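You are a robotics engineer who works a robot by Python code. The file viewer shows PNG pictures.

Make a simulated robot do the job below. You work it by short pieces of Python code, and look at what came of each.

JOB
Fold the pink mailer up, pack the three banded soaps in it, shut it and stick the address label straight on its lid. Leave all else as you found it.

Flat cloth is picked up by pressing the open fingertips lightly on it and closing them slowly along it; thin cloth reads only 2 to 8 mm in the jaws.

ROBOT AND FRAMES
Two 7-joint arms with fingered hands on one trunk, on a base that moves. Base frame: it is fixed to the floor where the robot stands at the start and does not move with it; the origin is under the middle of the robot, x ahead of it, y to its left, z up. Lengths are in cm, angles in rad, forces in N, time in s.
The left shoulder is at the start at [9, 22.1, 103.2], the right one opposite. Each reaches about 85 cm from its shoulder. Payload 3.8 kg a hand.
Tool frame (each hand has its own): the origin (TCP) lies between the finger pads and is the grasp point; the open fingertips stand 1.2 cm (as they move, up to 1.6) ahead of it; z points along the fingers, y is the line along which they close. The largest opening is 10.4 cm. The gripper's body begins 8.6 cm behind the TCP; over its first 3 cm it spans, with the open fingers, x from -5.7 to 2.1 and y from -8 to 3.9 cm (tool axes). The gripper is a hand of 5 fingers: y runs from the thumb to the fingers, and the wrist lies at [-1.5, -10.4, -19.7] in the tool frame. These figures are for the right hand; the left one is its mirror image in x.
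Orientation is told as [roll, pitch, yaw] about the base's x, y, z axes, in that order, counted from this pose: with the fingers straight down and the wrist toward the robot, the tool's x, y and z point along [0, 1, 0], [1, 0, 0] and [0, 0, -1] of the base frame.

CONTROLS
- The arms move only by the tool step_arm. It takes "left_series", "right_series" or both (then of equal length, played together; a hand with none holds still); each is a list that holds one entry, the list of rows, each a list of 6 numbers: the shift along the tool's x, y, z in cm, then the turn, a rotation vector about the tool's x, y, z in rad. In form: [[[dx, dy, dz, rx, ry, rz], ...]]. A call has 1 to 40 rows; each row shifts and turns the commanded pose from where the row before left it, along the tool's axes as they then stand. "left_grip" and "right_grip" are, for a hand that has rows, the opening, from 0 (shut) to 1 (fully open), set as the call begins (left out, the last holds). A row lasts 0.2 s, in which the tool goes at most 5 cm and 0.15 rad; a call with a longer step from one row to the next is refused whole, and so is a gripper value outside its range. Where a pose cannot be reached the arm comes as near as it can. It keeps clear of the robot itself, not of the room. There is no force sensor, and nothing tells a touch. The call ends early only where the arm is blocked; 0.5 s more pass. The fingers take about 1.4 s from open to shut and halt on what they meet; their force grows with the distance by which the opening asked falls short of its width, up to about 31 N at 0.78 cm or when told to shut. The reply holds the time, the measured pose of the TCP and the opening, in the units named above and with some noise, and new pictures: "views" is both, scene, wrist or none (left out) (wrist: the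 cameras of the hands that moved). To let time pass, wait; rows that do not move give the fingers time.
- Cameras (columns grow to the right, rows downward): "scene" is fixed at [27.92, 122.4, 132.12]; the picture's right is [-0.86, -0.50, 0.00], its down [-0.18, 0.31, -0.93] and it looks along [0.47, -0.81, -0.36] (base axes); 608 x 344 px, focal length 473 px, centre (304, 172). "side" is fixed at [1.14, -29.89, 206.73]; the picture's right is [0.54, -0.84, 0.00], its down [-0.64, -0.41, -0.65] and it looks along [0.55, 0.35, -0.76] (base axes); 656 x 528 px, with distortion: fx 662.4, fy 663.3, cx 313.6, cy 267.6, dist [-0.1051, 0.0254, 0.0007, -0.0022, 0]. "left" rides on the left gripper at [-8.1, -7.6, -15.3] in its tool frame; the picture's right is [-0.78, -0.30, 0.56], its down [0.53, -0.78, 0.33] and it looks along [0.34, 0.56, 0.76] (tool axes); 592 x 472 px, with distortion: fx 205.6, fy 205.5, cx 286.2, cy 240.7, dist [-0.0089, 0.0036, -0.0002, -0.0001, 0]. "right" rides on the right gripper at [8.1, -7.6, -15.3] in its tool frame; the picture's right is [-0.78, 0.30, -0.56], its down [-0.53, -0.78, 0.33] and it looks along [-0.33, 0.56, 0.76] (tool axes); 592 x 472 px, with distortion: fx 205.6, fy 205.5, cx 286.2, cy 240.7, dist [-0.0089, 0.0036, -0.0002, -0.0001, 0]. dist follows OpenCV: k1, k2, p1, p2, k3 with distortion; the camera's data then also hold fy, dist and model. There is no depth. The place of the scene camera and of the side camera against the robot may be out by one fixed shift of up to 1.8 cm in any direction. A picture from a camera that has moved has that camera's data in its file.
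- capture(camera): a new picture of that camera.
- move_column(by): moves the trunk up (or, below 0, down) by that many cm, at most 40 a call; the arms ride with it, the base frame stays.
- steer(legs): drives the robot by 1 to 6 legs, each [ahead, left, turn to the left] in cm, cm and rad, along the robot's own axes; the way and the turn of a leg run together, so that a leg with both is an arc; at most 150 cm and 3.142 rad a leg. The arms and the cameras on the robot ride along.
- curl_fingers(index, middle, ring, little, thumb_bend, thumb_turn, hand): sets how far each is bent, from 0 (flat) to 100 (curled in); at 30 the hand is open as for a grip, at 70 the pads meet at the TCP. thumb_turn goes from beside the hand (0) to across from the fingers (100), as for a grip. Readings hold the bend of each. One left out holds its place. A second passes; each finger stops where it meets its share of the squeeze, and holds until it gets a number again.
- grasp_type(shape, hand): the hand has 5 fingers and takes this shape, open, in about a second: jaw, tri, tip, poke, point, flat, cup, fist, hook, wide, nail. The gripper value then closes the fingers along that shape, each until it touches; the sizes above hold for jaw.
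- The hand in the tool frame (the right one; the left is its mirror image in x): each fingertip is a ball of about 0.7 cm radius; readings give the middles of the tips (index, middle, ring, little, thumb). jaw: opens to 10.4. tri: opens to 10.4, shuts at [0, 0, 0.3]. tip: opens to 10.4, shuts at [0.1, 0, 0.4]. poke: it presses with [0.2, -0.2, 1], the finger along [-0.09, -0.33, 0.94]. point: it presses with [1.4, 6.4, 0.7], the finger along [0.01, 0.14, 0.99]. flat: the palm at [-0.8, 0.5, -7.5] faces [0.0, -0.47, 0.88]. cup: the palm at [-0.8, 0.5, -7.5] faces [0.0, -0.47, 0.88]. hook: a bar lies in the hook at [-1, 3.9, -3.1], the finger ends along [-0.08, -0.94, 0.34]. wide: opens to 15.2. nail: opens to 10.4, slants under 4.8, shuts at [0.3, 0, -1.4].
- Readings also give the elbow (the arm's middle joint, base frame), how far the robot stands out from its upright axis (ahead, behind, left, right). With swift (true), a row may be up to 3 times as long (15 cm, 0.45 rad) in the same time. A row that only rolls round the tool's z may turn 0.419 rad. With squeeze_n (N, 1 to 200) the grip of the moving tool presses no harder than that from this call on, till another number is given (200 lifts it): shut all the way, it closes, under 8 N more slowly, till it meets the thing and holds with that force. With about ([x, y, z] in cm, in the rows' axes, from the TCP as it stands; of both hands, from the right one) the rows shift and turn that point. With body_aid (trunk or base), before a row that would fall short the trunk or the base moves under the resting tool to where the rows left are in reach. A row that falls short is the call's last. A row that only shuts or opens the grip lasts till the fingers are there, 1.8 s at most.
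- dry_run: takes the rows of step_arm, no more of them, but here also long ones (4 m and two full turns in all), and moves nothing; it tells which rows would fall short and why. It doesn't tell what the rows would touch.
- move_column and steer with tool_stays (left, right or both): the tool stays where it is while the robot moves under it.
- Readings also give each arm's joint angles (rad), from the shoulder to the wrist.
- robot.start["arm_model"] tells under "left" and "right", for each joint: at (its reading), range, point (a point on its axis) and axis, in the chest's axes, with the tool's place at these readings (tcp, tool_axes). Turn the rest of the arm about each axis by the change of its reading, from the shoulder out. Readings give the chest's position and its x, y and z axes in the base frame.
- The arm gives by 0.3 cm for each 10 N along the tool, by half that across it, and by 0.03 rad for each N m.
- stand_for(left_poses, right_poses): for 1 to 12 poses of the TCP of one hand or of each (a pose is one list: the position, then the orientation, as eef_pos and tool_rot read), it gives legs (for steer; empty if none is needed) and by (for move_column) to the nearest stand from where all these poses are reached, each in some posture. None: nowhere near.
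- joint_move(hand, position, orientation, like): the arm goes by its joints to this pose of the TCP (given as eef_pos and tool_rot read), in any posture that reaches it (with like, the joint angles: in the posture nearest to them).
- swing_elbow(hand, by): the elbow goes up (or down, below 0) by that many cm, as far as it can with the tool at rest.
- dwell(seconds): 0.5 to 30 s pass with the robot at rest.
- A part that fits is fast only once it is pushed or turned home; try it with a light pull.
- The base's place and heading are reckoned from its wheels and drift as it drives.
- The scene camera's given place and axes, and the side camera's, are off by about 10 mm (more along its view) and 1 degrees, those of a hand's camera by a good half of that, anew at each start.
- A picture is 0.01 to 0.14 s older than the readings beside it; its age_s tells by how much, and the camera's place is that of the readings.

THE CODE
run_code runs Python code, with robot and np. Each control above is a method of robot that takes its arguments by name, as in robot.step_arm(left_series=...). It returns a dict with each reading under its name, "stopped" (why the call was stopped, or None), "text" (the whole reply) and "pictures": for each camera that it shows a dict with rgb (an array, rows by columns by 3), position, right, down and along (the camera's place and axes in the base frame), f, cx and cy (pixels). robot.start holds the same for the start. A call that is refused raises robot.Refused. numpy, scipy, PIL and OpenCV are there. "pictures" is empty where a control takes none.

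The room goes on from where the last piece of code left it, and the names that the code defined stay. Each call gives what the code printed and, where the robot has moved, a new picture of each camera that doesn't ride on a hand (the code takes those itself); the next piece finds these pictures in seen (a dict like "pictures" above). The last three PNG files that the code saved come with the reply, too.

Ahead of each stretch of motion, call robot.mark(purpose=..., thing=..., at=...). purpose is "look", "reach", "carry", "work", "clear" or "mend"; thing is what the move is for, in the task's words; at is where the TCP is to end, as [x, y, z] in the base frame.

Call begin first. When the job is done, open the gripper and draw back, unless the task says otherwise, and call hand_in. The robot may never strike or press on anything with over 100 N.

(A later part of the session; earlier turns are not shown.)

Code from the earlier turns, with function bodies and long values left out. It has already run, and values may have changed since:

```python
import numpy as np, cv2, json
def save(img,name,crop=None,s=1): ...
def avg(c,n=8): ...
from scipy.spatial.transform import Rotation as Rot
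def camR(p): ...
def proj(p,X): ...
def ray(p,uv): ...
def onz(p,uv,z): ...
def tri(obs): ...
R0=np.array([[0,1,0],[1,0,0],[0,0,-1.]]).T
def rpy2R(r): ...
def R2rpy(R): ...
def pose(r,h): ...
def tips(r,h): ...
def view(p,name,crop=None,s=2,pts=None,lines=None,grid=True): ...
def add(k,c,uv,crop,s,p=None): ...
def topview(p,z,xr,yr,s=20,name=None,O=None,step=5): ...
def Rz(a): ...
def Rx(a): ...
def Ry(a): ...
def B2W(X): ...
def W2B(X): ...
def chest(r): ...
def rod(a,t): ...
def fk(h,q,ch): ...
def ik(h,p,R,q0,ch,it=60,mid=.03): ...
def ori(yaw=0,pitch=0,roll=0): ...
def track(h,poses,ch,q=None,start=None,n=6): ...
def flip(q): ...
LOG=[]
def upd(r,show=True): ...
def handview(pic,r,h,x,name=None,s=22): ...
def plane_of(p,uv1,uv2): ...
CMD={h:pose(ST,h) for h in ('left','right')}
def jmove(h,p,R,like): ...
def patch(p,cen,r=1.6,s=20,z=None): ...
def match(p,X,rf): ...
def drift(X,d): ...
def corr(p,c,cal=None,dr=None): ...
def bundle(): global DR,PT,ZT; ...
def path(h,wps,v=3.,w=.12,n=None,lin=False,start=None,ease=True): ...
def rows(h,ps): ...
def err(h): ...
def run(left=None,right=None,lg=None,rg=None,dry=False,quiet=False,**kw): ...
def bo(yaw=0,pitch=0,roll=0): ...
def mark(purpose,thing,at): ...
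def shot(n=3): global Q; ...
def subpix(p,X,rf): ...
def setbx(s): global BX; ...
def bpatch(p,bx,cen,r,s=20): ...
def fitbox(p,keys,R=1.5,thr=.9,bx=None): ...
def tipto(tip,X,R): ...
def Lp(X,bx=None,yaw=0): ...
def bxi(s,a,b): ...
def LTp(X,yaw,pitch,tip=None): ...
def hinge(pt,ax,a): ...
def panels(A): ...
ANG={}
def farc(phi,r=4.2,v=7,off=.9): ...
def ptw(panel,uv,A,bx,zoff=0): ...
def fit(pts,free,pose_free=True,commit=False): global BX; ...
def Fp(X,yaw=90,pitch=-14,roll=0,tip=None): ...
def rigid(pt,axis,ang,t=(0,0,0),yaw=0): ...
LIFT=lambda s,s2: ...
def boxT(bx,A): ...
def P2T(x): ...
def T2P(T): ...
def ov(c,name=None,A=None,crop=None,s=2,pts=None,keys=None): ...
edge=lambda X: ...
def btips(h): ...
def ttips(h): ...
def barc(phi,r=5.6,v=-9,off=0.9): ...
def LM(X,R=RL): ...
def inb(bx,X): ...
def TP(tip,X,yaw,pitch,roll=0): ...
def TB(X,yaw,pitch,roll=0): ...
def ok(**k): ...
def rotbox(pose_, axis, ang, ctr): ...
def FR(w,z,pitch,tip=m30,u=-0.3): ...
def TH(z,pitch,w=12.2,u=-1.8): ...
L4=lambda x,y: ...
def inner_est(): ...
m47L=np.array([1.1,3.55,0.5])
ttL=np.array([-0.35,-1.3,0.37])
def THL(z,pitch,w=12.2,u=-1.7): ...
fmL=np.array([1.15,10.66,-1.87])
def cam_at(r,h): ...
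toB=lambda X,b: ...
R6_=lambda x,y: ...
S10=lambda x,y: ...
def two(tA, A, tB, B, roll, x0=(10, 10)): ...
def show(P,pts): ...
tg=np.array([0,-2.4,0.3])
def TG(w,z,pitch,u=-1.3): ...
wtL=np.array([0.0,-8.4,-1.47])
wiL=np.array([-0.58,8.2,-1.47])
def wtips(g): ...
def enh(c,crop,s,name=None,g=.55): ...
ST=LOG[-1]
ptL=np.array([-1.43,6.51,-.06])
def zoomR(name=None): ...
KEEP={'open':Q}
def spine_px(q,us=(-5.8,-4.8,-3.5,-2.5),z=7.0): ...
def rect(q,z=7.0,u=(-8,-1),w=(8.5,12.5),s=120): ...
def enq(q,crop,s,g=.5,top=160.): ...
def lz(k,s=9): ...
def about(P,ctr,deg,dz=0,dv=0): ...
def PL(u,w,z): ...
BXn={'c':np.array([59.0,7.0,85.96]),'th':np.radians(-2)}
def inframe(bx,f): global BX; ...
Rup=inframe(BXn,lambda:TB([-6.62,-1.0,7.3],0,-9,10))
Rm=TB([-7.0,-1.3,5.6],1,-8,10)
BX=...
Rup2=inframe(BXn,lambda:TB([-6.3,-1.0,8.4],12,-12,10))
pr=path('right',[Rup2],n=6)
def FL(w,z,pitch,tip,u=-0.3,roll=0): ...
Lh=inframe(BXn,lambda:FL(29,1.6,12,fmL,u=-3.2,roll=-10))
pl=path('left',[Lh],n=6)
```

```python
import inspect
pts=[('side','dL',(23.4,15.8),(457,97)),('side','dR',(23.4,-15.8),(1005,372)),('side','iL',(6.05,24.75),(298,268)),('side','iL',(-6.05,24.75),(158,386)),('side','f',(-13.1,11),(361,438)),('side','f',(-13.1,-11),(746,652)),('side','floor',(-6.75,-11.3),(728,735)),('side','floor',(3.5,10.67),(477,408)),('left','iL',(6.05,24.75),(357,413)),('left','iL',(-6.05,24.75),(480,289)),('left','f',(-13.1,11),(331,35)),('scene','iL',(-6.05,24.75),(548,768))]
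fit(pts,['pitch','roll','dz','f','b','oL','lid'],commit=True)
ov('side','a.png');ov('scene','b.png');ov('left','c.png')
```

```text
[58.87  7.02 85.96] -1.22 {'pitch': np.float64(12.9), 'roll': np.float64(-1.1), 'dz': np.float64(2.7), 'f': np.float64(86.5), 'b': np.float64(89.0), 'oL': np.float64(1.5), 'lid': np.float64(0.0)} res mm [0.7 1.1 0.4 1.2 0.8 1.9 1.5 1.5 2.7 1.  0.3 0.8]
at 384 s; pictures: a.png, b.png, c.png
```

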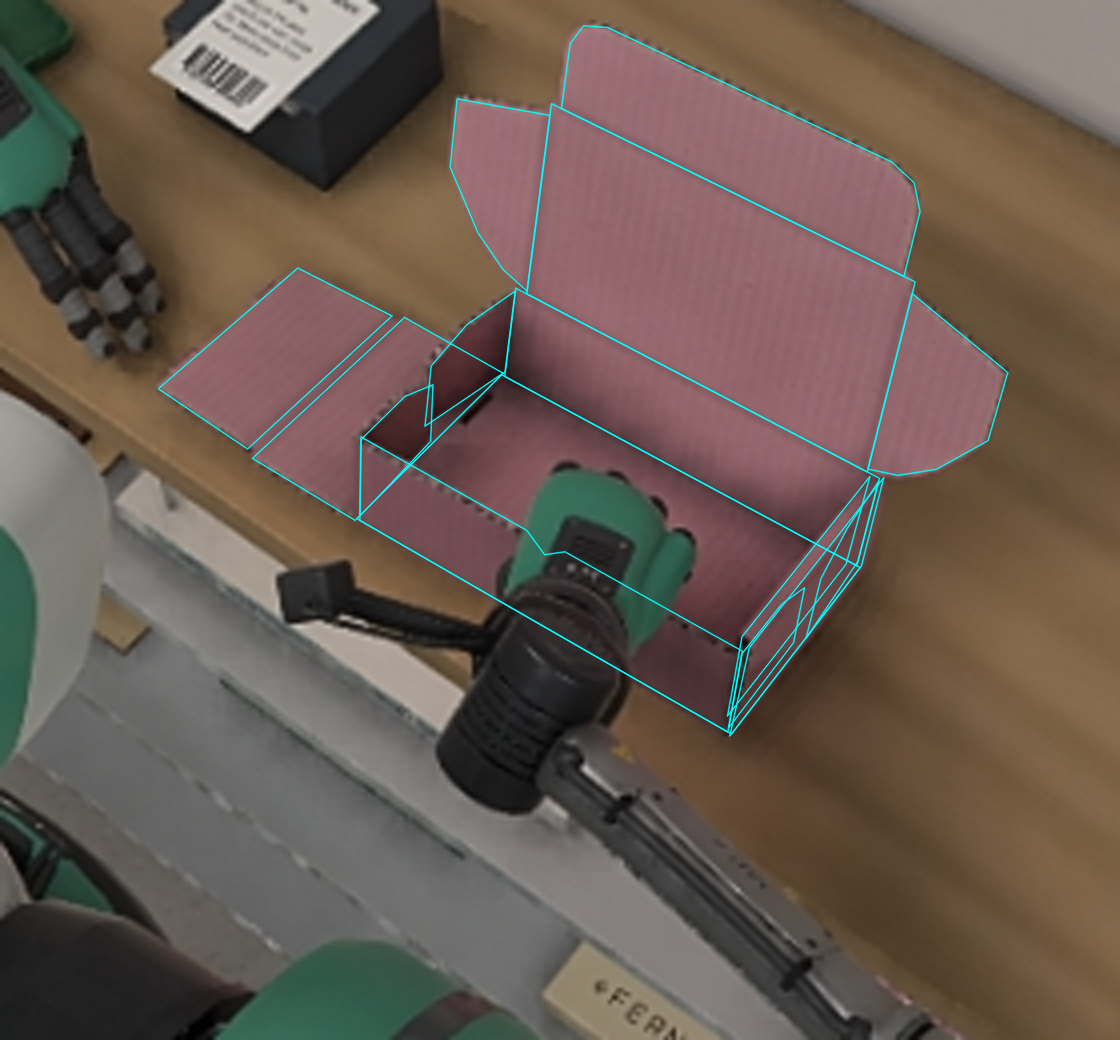

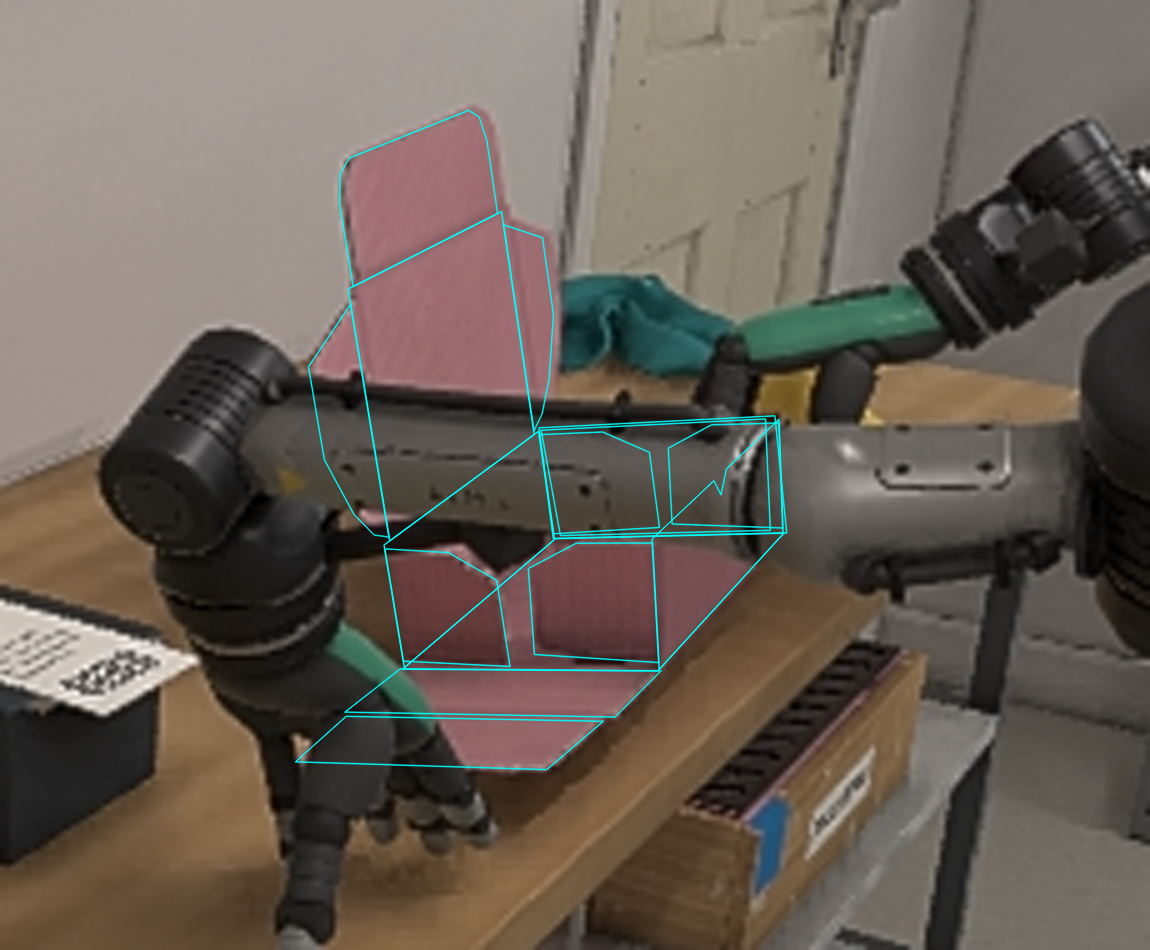

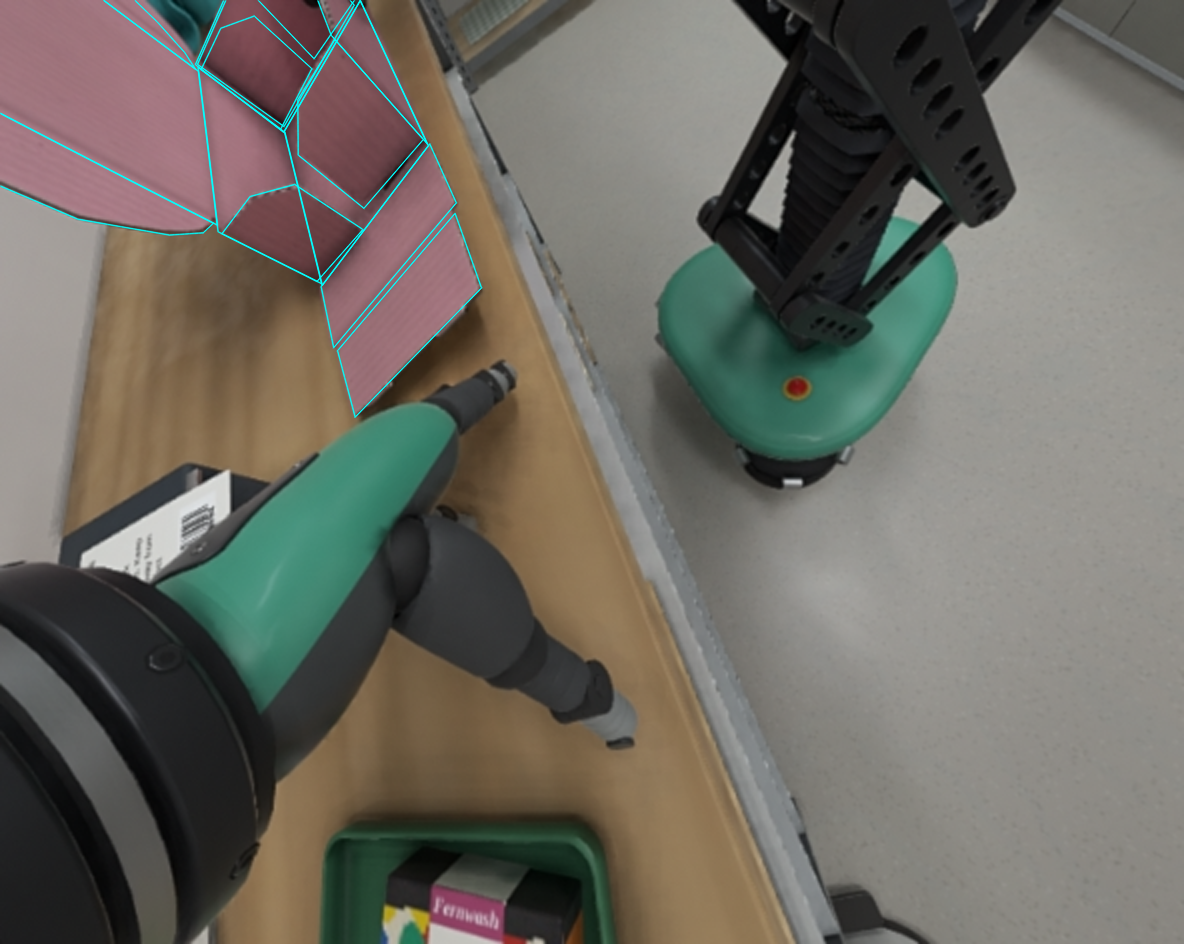

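```python
def ypr(R,bx=None):
    bx=bx or BX
    e=Rot.from_matrix(R@R0.T).as_euler('ZYX',degrees=True); return np.round([e[0]-np.degrees(bx['th']),e[1],e[2]],1)
for r in LOG[-14:]:
    s=''
    for h in ('left','right'):
        p,R=pose(r,h); s+=f" {h[0]} {inframe(BXn,lambda:W2B(p)).round(2)} {ypr(R,BXn)} gap {r[h+'_finger_gap']}"
    print(r['time'],s)
print(btips('right'),btips('left'))
print(ptw('f',(-10.8,-1),ANG,BX), tips(ST,'right'))
print(fmL,m47L,ttL,wiL,wtL,tg,ptL)
```

```text
355.5  l [-8.5   5.   13.94] [-19.    0.2 -18. ] gap 15.2 r [-0.22 -7.07  2.24] [84.4 -7.9  0.2] gap 0.76
357.1  l [-8.49  5.04 13.95] [-18.9   0.2 -18. ] gap 0.01 r [-0.22 -7.08  2.23] [84.3 -7.9  0.2] gap 0.73
359.1  l [-10.03  -2.73   9.69] [-19.    0.2 -12. ] gap 9.62 r [-0.22 -7.06  2.3 ] [91.  -7.8  0.4] gap 0.81
361.6  l [-10.03  -2.53   6.28] [-19.5  -3.2 -13. ] gap 0.02 r [-0.38 -7.11  2.27] [91.  -7.8  0.3] gap 0.74
362.6  l [-10.    -2.47   6.39] [-19.4  -3.4 -12.9] gap 9.6 r [-0.27 -7.04  2.19] [91.  -7.8  0.2] gap 0.9
364.0  l [-10.2   -2.08   8.49] [-19.    0.1 -11.9] gap 9.6 r [-0.24 -7.06  2.23] [91.1 -8.   0.4] gap 0.73
366.5  l [-10.17  -3.29   5.26] [-19.8  -1.3 -12.4] gap 0.01 r [-0.32 -6.79  2.36] [91.3 -8.1  0.5] gap 0.73
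368.3  l [-10.49  -2.35  10.08] [-19.    0.1 -11.9] gap 0.01 r [-0.16 -7.    2.26] [91.1 -7.9  0.3] gap 0.75
370.7  l [-10.5   -2.35  10.04] [-19.    0.2 -11.9] gap 0.01 r [-0.16 -7.    2.27] [91.1 -8.   0.3] gap 2.35
376.0  l [-3.26 42.35  3.3 ] [-89.8  12.   -0.1] gap 0.01 r [-4.8   3.91  4.15] [-7.9 -6.  10.2] gap 3.64
377.3  l [-3.25 42.34  3.3 ] [-89.8  12.   -0.1] gap 14.64 r [-4.82  3.92  4.14] [-7.9 -6.  10.2] gap 3.64
380.4  l [-3.27 42.35  3.31] [-89.8  12.   -0.1] gap 15.24 r [-4.87  4.13  4.21] [-7.4 -6.  10. ] gap 0.01
382.8  l [-3.26 42.34  3.3 ] [-89.8  12.   -0.1] gap 15.21 r [-6.6  -0.93  7.5 ] [-0.1 -8.8  9.9] gap 0.01
384.4  l [-4.6  39.87  2.17] [-89.8  12.   -9.9] gap 15.21 r [-6.39 -0.9   8.35] [ 12.3 -11.9  10.2] gap 0.01
[[-5.5   0.04  8.1 ]
 [-5.49 -1.64  7.94]
 [-5.5  -3.51  7.98]
 [-5.28 -5.13  8.86]
 [-6.79 -0.64  8.11]] [[-4.72 29.79  2.88]
 [-2.62 29.16  1.57]
 [-0.48 30.02  1.86]
 [ 0.54 35.98  1.81]
 [-3.96 46.39  3.72]]
[53.15  6.23 94.45] [[53.38  7.19 94.06]
 [53.35  5.5  93.9 ]
 [53.3   3.63 93.94]
 [53.49  2.01 94.82]
 [52.07  6.53 94.07]]
[ 1.15 10.66 -1.87] [1.1  3.55 0.5 ] [-0.35 -1.3   0.37] [-0.58  8.2  -1.47] [ 0.   -8.4  -1.47] [ 0.  -2.4  0.3] [-1.43  6.51 -0.06]
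at 384 s; pictures: none, as the robot has not moved
```

```python
def f_():
    L1=path('left',[FL(23,1.35,12,fmL,u=-2.6,roll=-8)],v=1.6)
    R1=[CMD['right']]*(len(L1)-1)
    R2=path('right',[TB([-6.75,-1,5.6],12,-8,10),TB([-6.85,-1,4.25],12,-6,10)],v=0.9)
    R3=path('right',[TB([-6.65,-1,3.9],12,-5,10)],start=R2[-1],n=2)
    L2=path('left',[FL(22.6,2.4,12,fmL,u=-1.2,roll=-2)],start=L1[-1],n=len(R2)+1)
    return L1+L2,R1+R2+R3
L,Rr=inframe(BXn,f_); print(len(L),len(Rr))
if ok(left=L,right=Rr):
    mark('work','left side flap of the mailer',L[-1][0]); run(left=L,right=Rr); shot()
    ANG.update(pitch=0,roll=0,dz=0,oL=14,f=88); BX=dict(BXn)
    ov('side','a.png');ov('scene','b.png');ov('left','c.png')
```

```text
12 12
every row is in reach
left fingertips at the last pose, as now bent (base frame): [[56.4, 30.5, 89.3], [58.5, 29.7, 88.4], [60.6, 30.4, 89.0], [62.0, 36.3, 89.0], [57.8, 47.0, 90.4]]
right fingertips at the last pose, as now bent (base frame): [[53.0, 7.2, 89.6], [53.0, 5.4, 89.5], [52.9, 3.8, 89.6], [53.2, 2.1, 90.5], [51.7, 6.5, 89.7]]
left t 387.3 box [-1.89 33.56  2.69] err [-0.05  0.15 -0.14] [ 0.27  0.28 -0.13] gap 14.95 bend [1.0, 0.0, 0.0, 47.0, 25.0, 100.0]
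right t 387.3 box [-6.57 -0.81  3.95] err [-0.03  0.12  0.05] [-0.15  0.05 -0.1 ] gap 0.01 bend [70.0, 71.0, 72.0, 72.0, 71.0, 100.0]
["left joints allow a turn about the tool's z of: [1.92, -5.061]", "right joints allow a turn about the tool's z of: [1.92, -0.873]"]
at 387 s; pictures: scene, side, a.png, b.png, c.png
```

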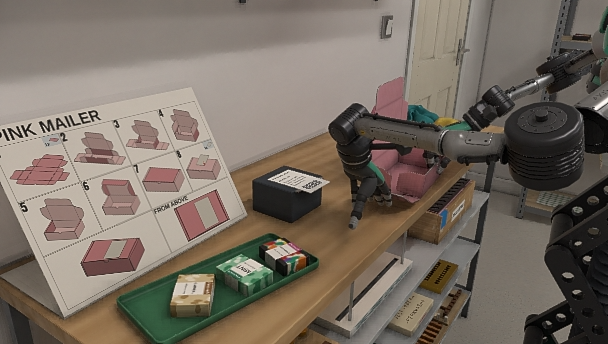

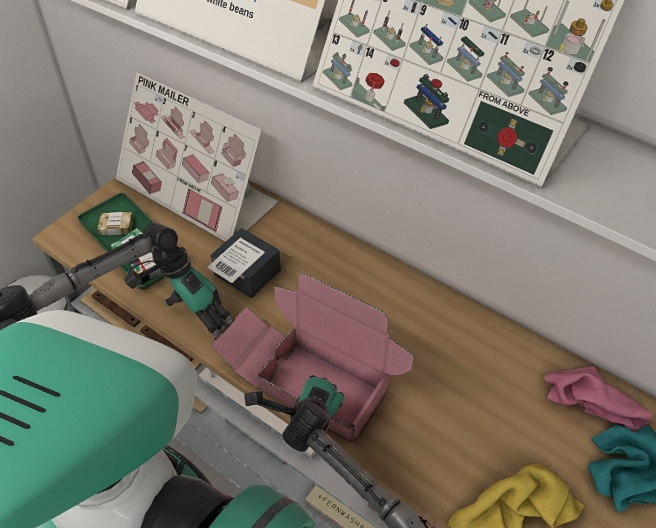

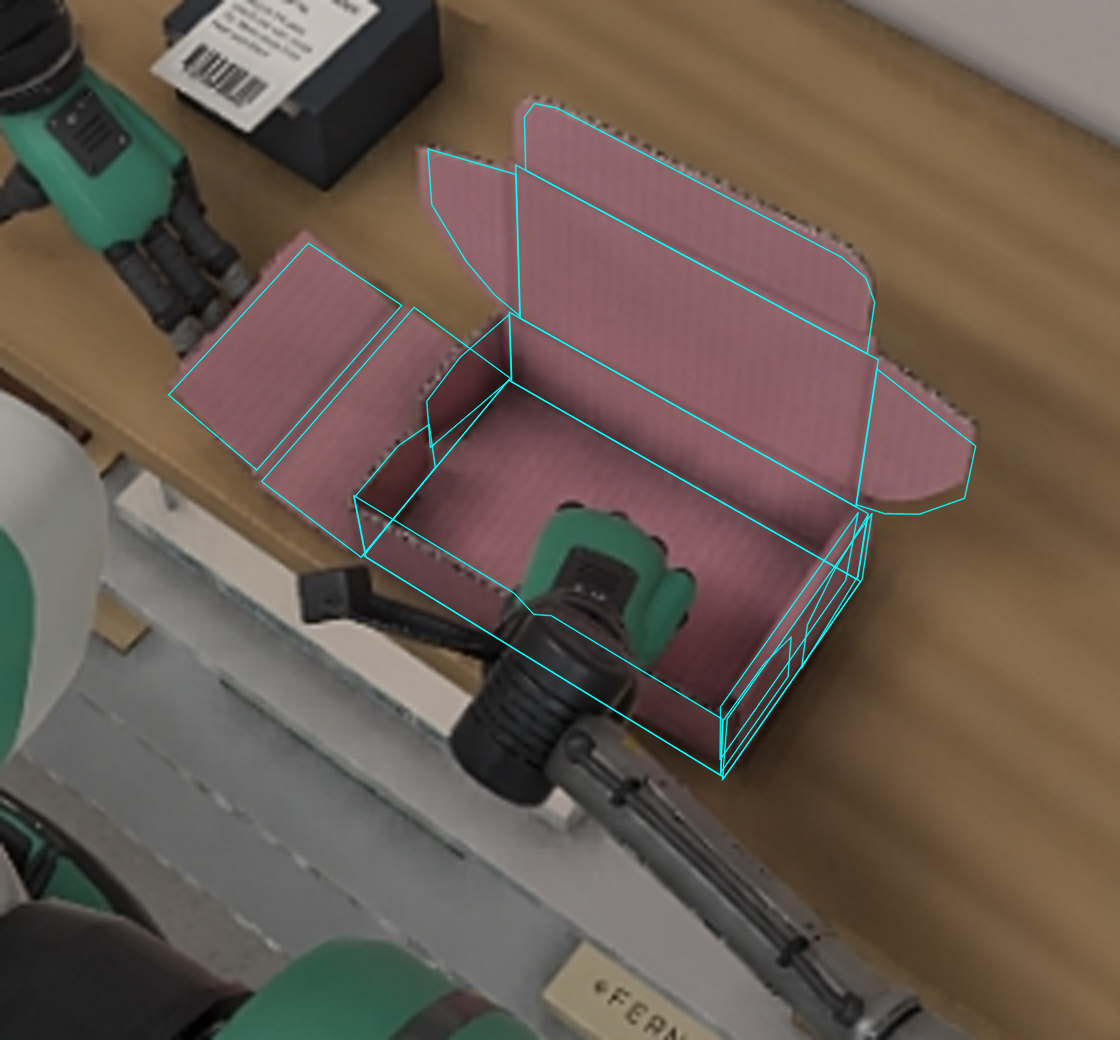

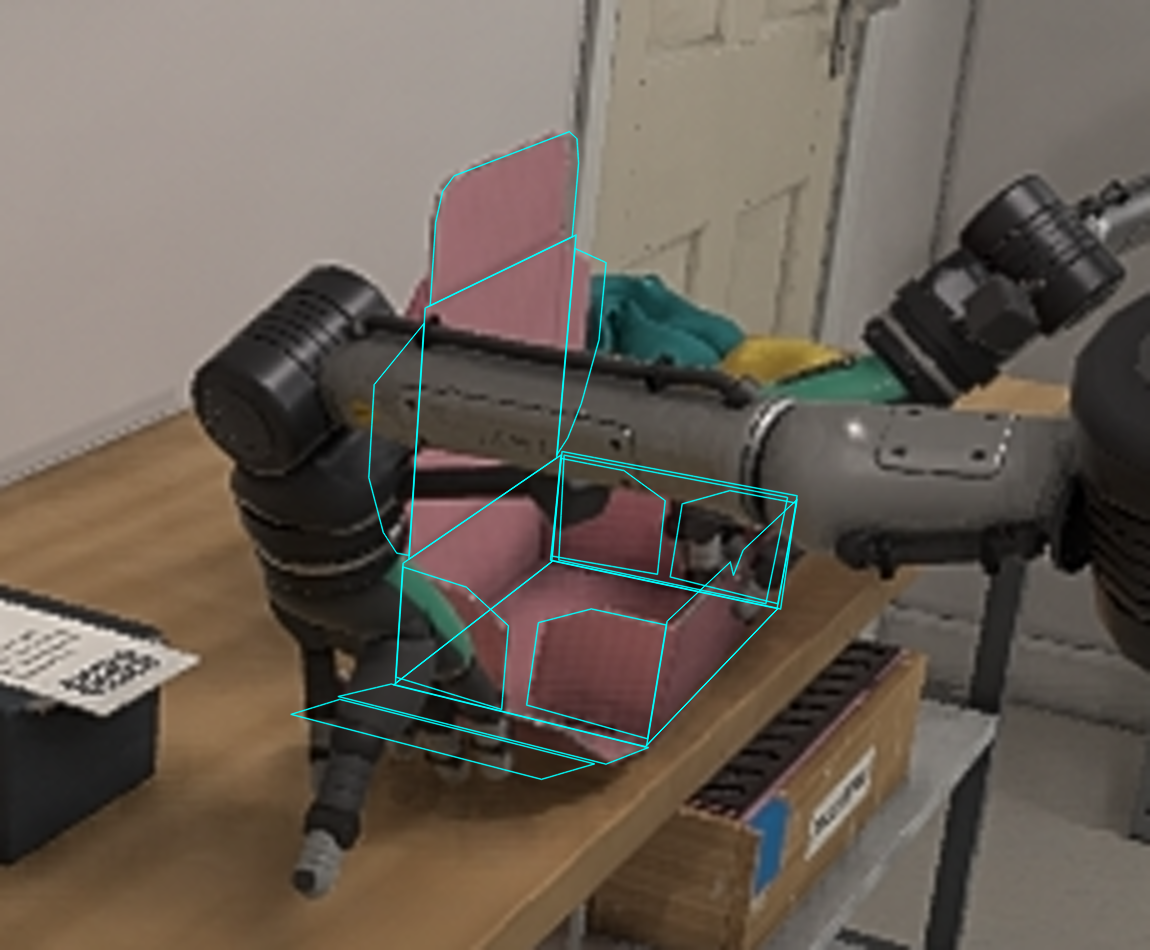

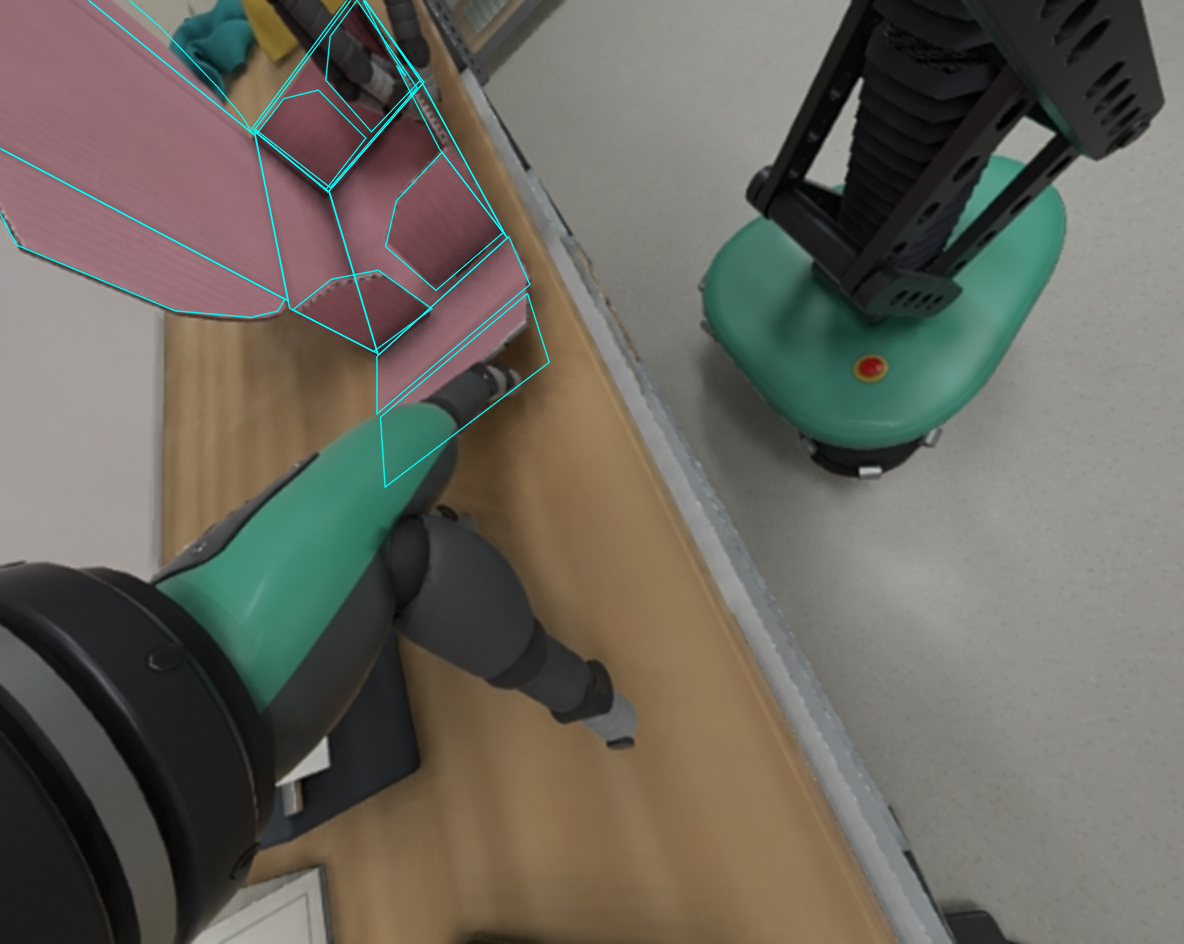

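```python
pts=[('side','dL',(23.4,15.8),(419,147)),('side','dR',(23.4,-15.8),(975,425)),('side','iL',(6.05,24.75),(305,231)),('side','iL',(-6.05,24.75),(168,393)),('side','f',(-13.1,11),(355,505)),('side','f',(-13.1,-11),(722,718)),('side','floor',(-6.75,-11.3),(724,772)),('scene','f',(-13.1,11),(668,628)),('left','iL',(-6.05,24.75),(527,322)),('left','f',(-13.1,11),(447,150))]
fit(pts,['f','b','oL','iL','pitch','roll','dz'],commit=False)
fit(pts,['f','b','oL','iL'],commit=True)
ov('side','a.png'); enh('left',(110,30,290,220),6,'b.png'); enh('side',(200,290,320,410),8,'c.png')
print(btips('right'),btips('left'))
```

```text
[59.16  7.2  85.96] -0.49 {'f': np.float64(88.0), 'b': np.float64(86.8), 'oL': np.float64(16.1), 'iL': np.float64(17.5), 'pitch': np.float64(-1.4), 'roll': np.float64(-0.3), 'dz': np.float64(-0.1)} res mm [0.9 0.8 0.5 1.5 2.8 1.2 2.  1.6 1.9 0.3]
[59.1   7.33 85.96] -0.43 {'f': np.float64(86.7), 'b': np.float64(87.7), 'oL': np.float64(11.2), 'iL': np.float64(25.4)} res mm [1.5 0.9 0.6 2.5 4.2 2.2 0.7 2.4 1.2 3.7]
[[-6.25 -0.26  3.67]
 [-6.18 -2.    3.53]
 [-6.12 -3.73  3.57]
 [-5.82 -5.33  4.46]
 [-7.38 -1.09  3.67]] [[-2.88 23.49  3.03]
 [-0.74 22.63  2.02]
 [ 1.49 23.2   2.88]
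 [ 2.64 29.13  2.9 ]
 [-1.56 39.75  4.26]]
at 387 s; pictures: a.png, b.png, c.png
```

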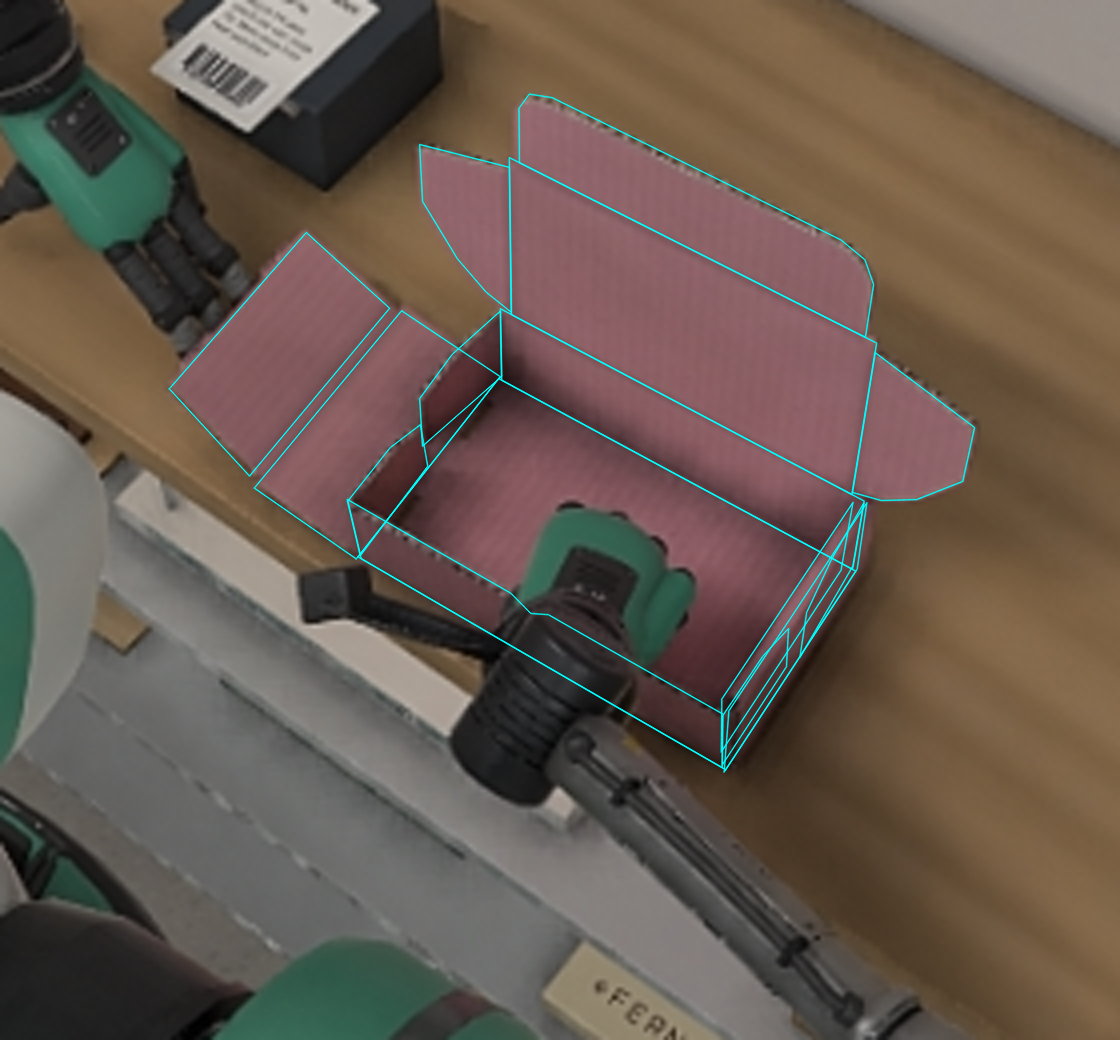

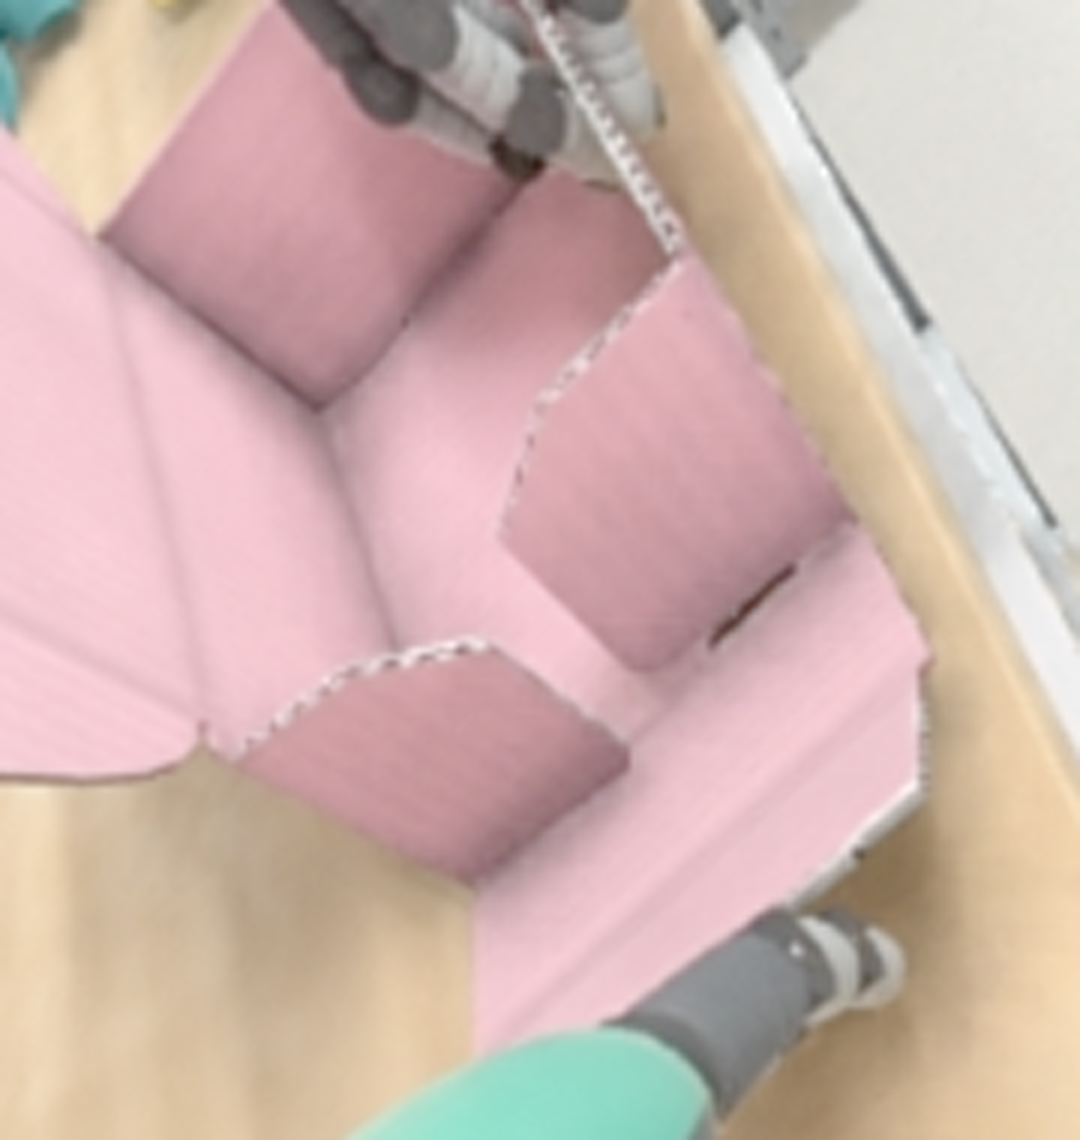

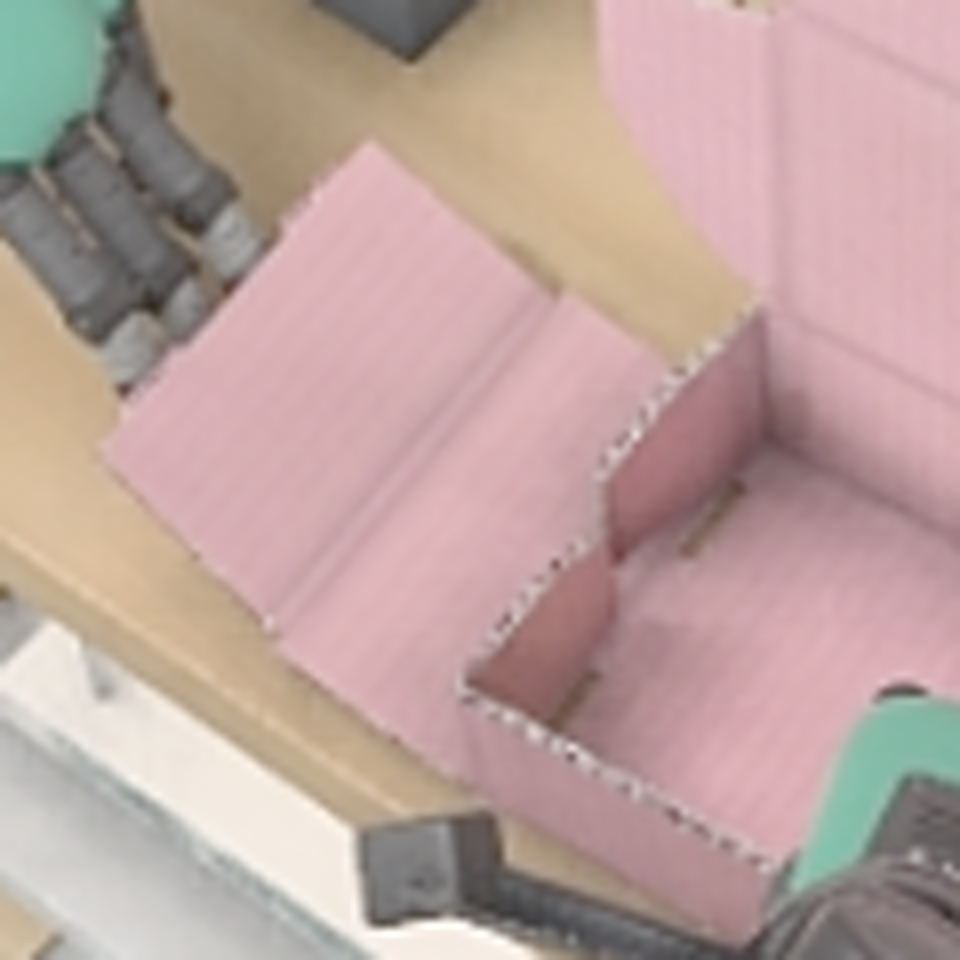

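```python
A_=path('left',[FL(21.6,4.6,8,fmL,u=-.6),FL(19.3,7.0,0,fmL),FL(16.0,8.6,-8,fmL)],v=1.5,w=.08)
p,R=CMD['right']; Rr=path('right',[(p+Rz(BX['th'])@[0.2,0,-0.33],R)],n=2)
C_=path('left',[FL(18.5,8.2,-28,m47L)],start=A_[-1],n=6)
D_=path('left',[FL(16.2,9.4,-42,m47L),FL(12.2,11,-50,m47L),FL(9.2,10.4,-52,m47L)],start=C_[-1],v=1.5,w=.1)
def TGL(w,z,pitch,u=-1.3): return TP(tg,[u,w,z],-90,pitch,0)
E_=path('left',[TGL(12.25,5.2,-38),TGL(12.15,5.0,-24),TGL(12.1,4.3,-11,-1.1),TGL(12.1,3.4,-1,-1),TGL(12.1,2.75,6,-.9)],start=D_[-1],v=1,w=.1)
print(len(A_),len(C_),len(D_),len(E_))
print(ok(left=(A_+C_+D_+E_)[:40],right=Rr))
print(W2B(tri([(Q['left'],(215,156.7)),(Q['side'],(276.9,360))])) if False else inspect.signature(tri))
```

```text
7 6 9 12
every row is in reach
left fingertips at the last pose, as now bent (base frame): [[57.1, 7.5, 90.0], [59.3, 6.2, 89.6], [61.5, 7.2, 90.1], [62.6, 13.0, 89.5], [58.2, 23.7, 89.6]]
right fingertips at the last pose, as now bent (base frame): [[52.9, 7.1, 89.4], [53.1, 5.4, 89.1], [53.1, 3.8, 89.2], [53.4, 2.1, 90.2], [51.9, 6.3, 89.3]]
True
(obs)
at 387 s; pictures: scene, side
```

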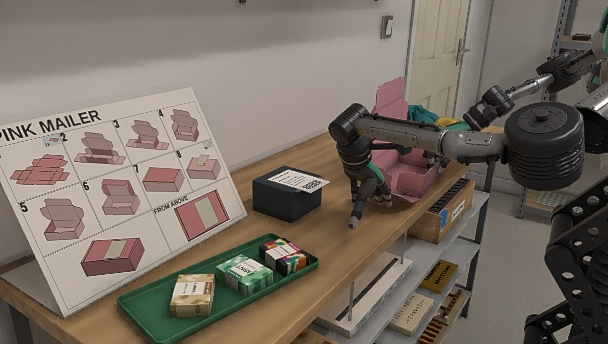

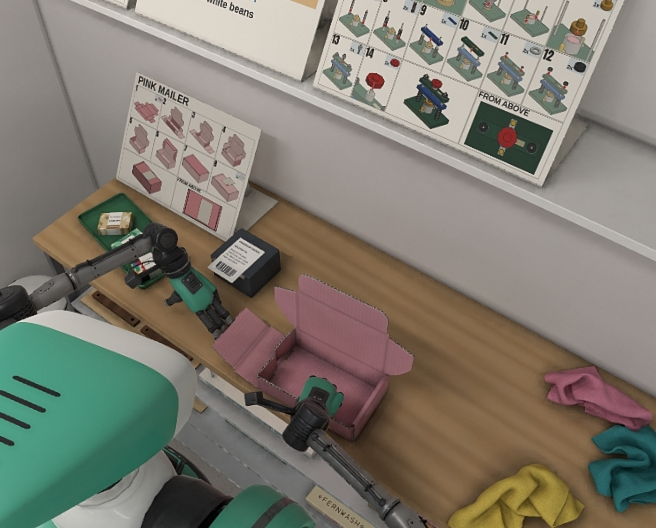

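```python
mark('work','left side wall of the mailer',A_[-1][0]); run(left=A_,right=Rr); shot()
ANG.update(oL=45,iL=26)
ov('side','a.png');ov('scene','b.png');ov('left','c.png'); print(btips('left'))
```

```text
left t 389.3 box [-1.6  26.34  5.17] err [-0.14  0.05 -0.09] [0.15 0.06 0.01] gap 15.07 bend [0.0, 0.0, 0.0, 47.0, 25.0, 100.0]
right t 389.3 box [-6.76 -1.    4.04] err [-0.19  0.16  0.47] [-0.   -0.16 -0.03] gap 0.01 bend [70.0, 71.0, 72.0, 72.0, 71.0, 100.0]
["left joints allow a turn about the tool's z of: [1.92, -3.84]", "right joints allow a turn about the tool's z of: [1.92, -0.873]"]
[[-2.79 17.28  8.92]
 [-0.45 15.97  8.67]
 [ 1.61 17.    8.95]
 [ 2.78 22.67  6.91]
 [-1.72 32.96  4.41]]
at 389 s; pictures: scene, side, a.png, b.png, c.png
```

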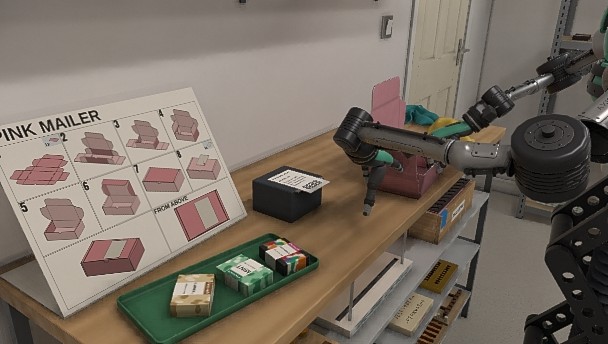

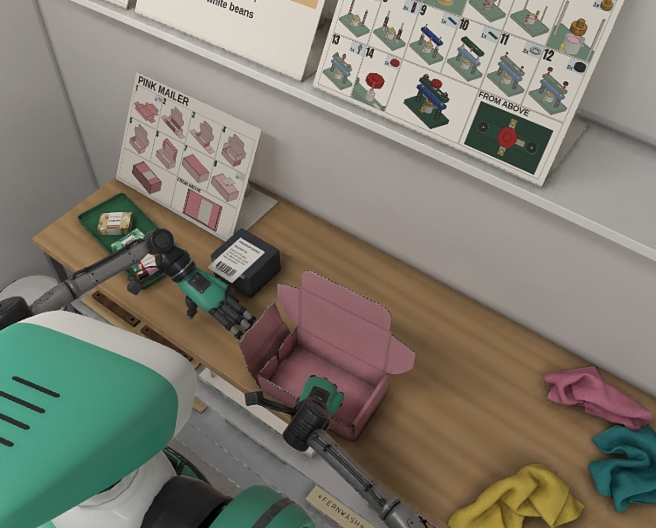

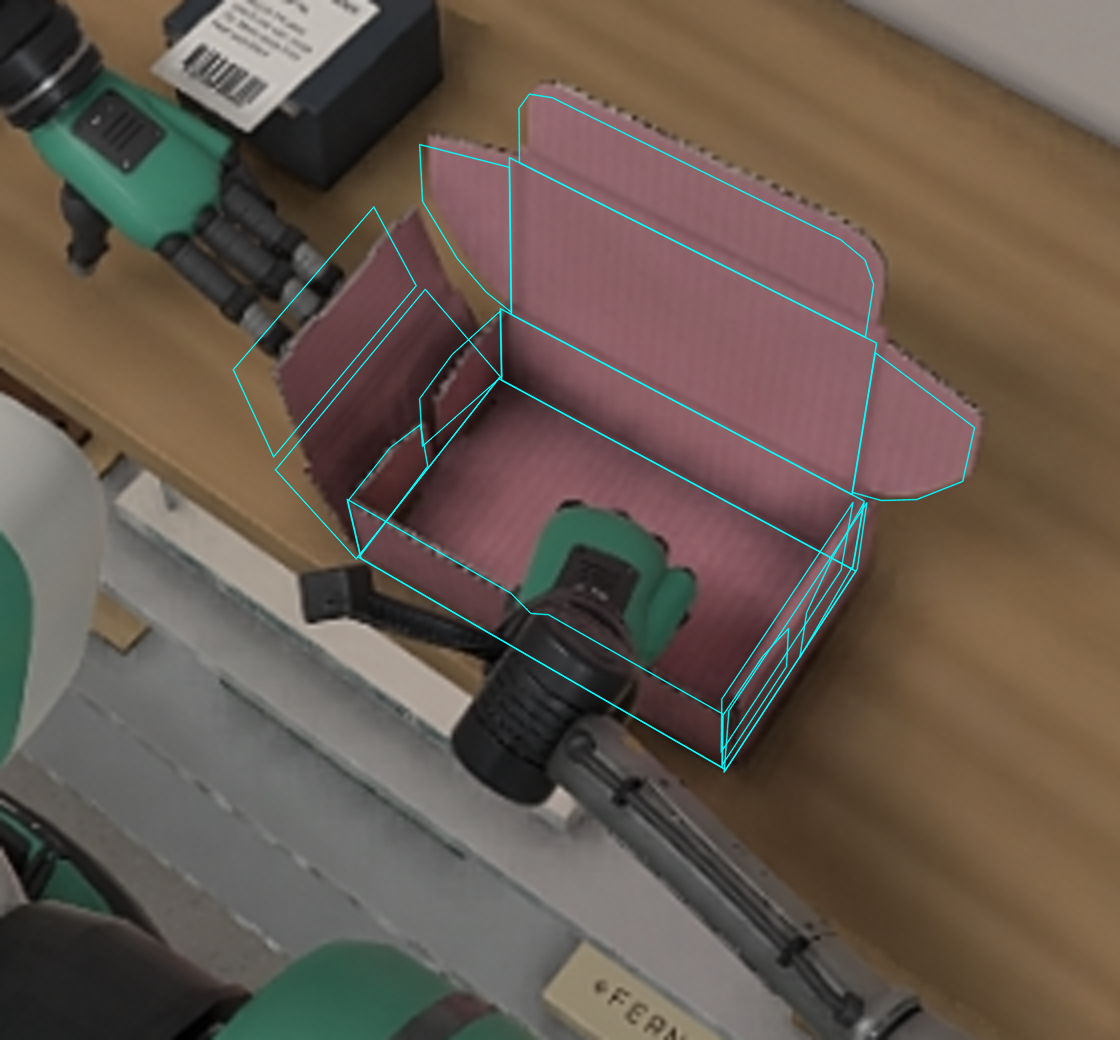

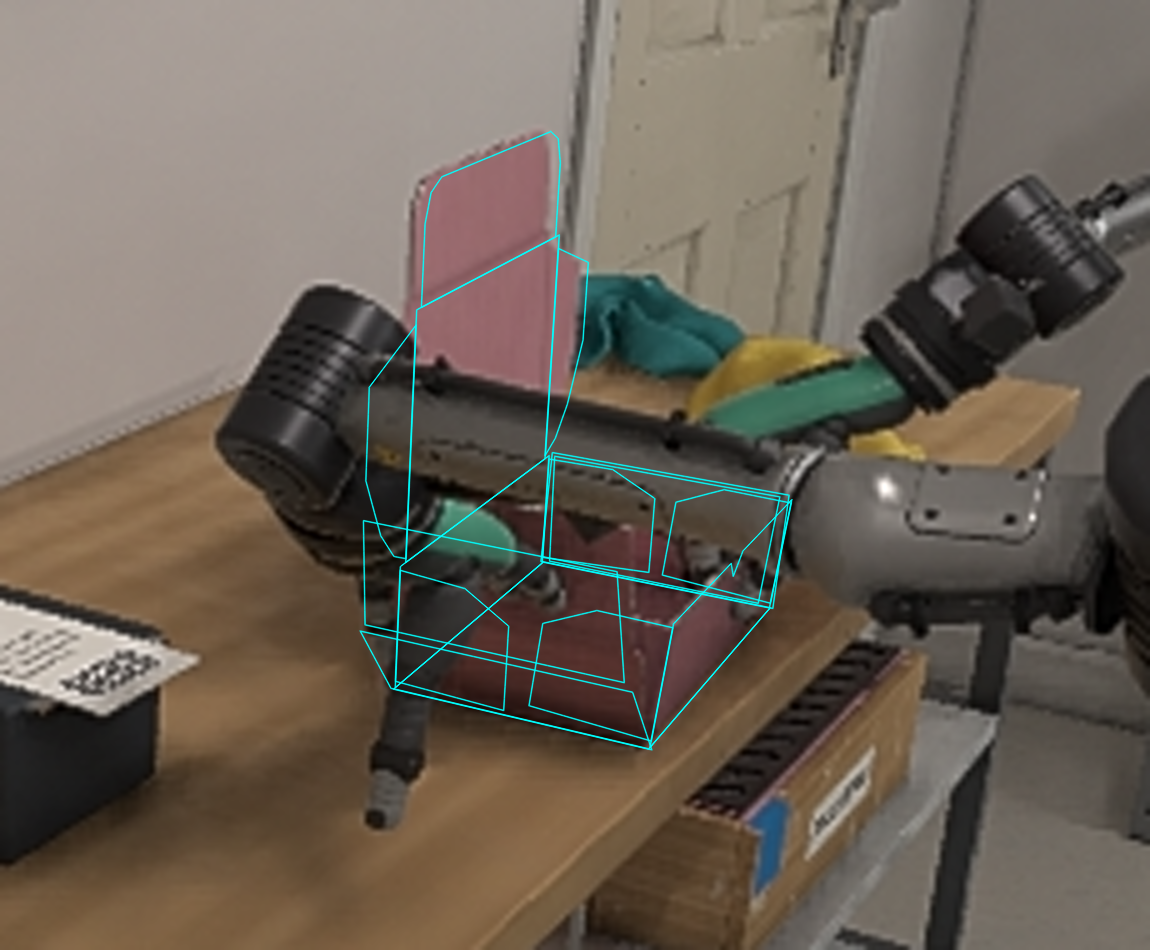

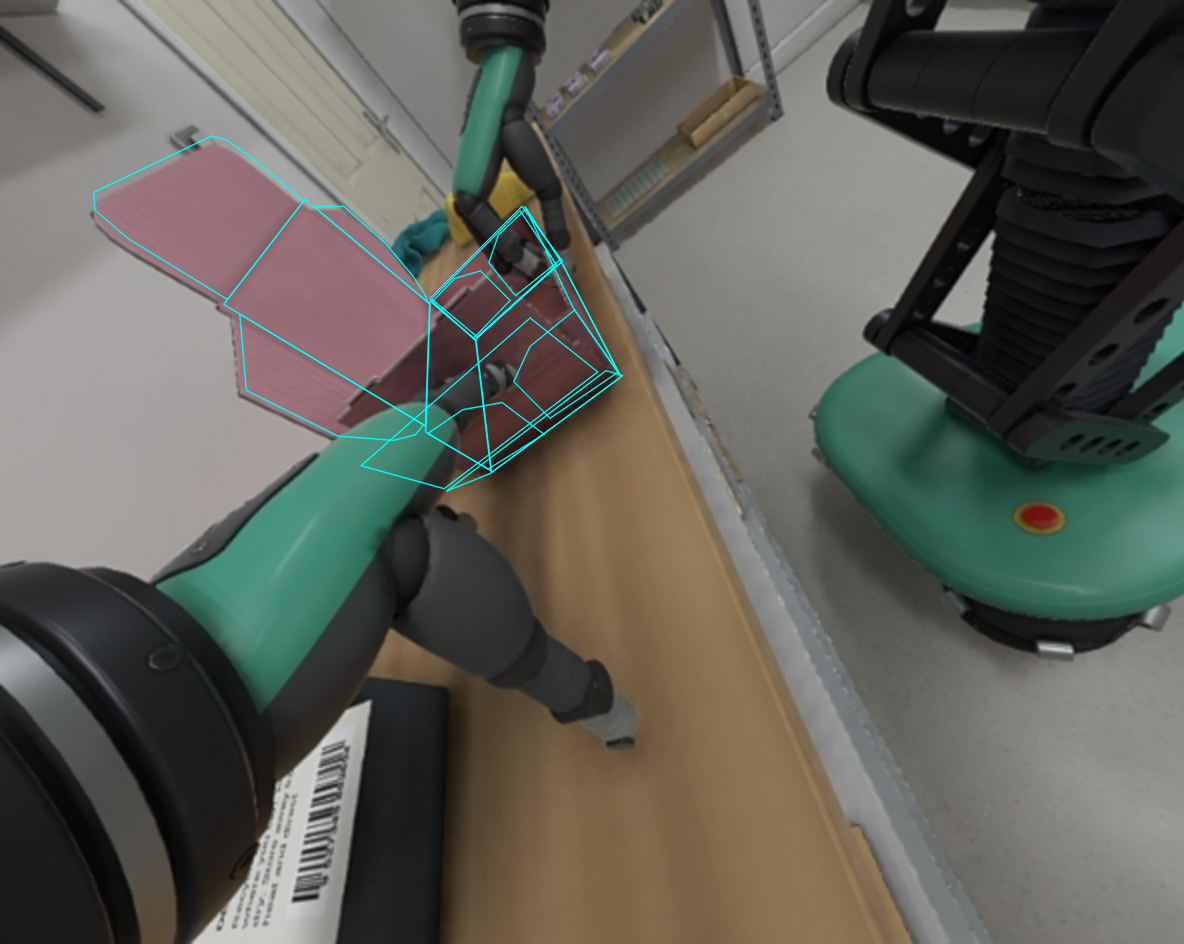

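```python
upd(robot.grasp_type(shape='wide',hand='left')); print(ST['left_bend'],btips('left'))
shot(); ov('side','a.png',keys=['floor']);ov('left','c.png',keys=['floor'])
```

```text
[14.0, 14.0, 12.0, 6.0, 0.0, 100.0] [[-2.18 18.33  7.82]
 [-0.53 18.    7.74]
 [ 1.24 18.23  8.14]
 [ 3.05 19.47  9.52]
 [-1.42 34.76  5.5 ]]
at 391 s; pictures: scene, side, a.png, c.png
```

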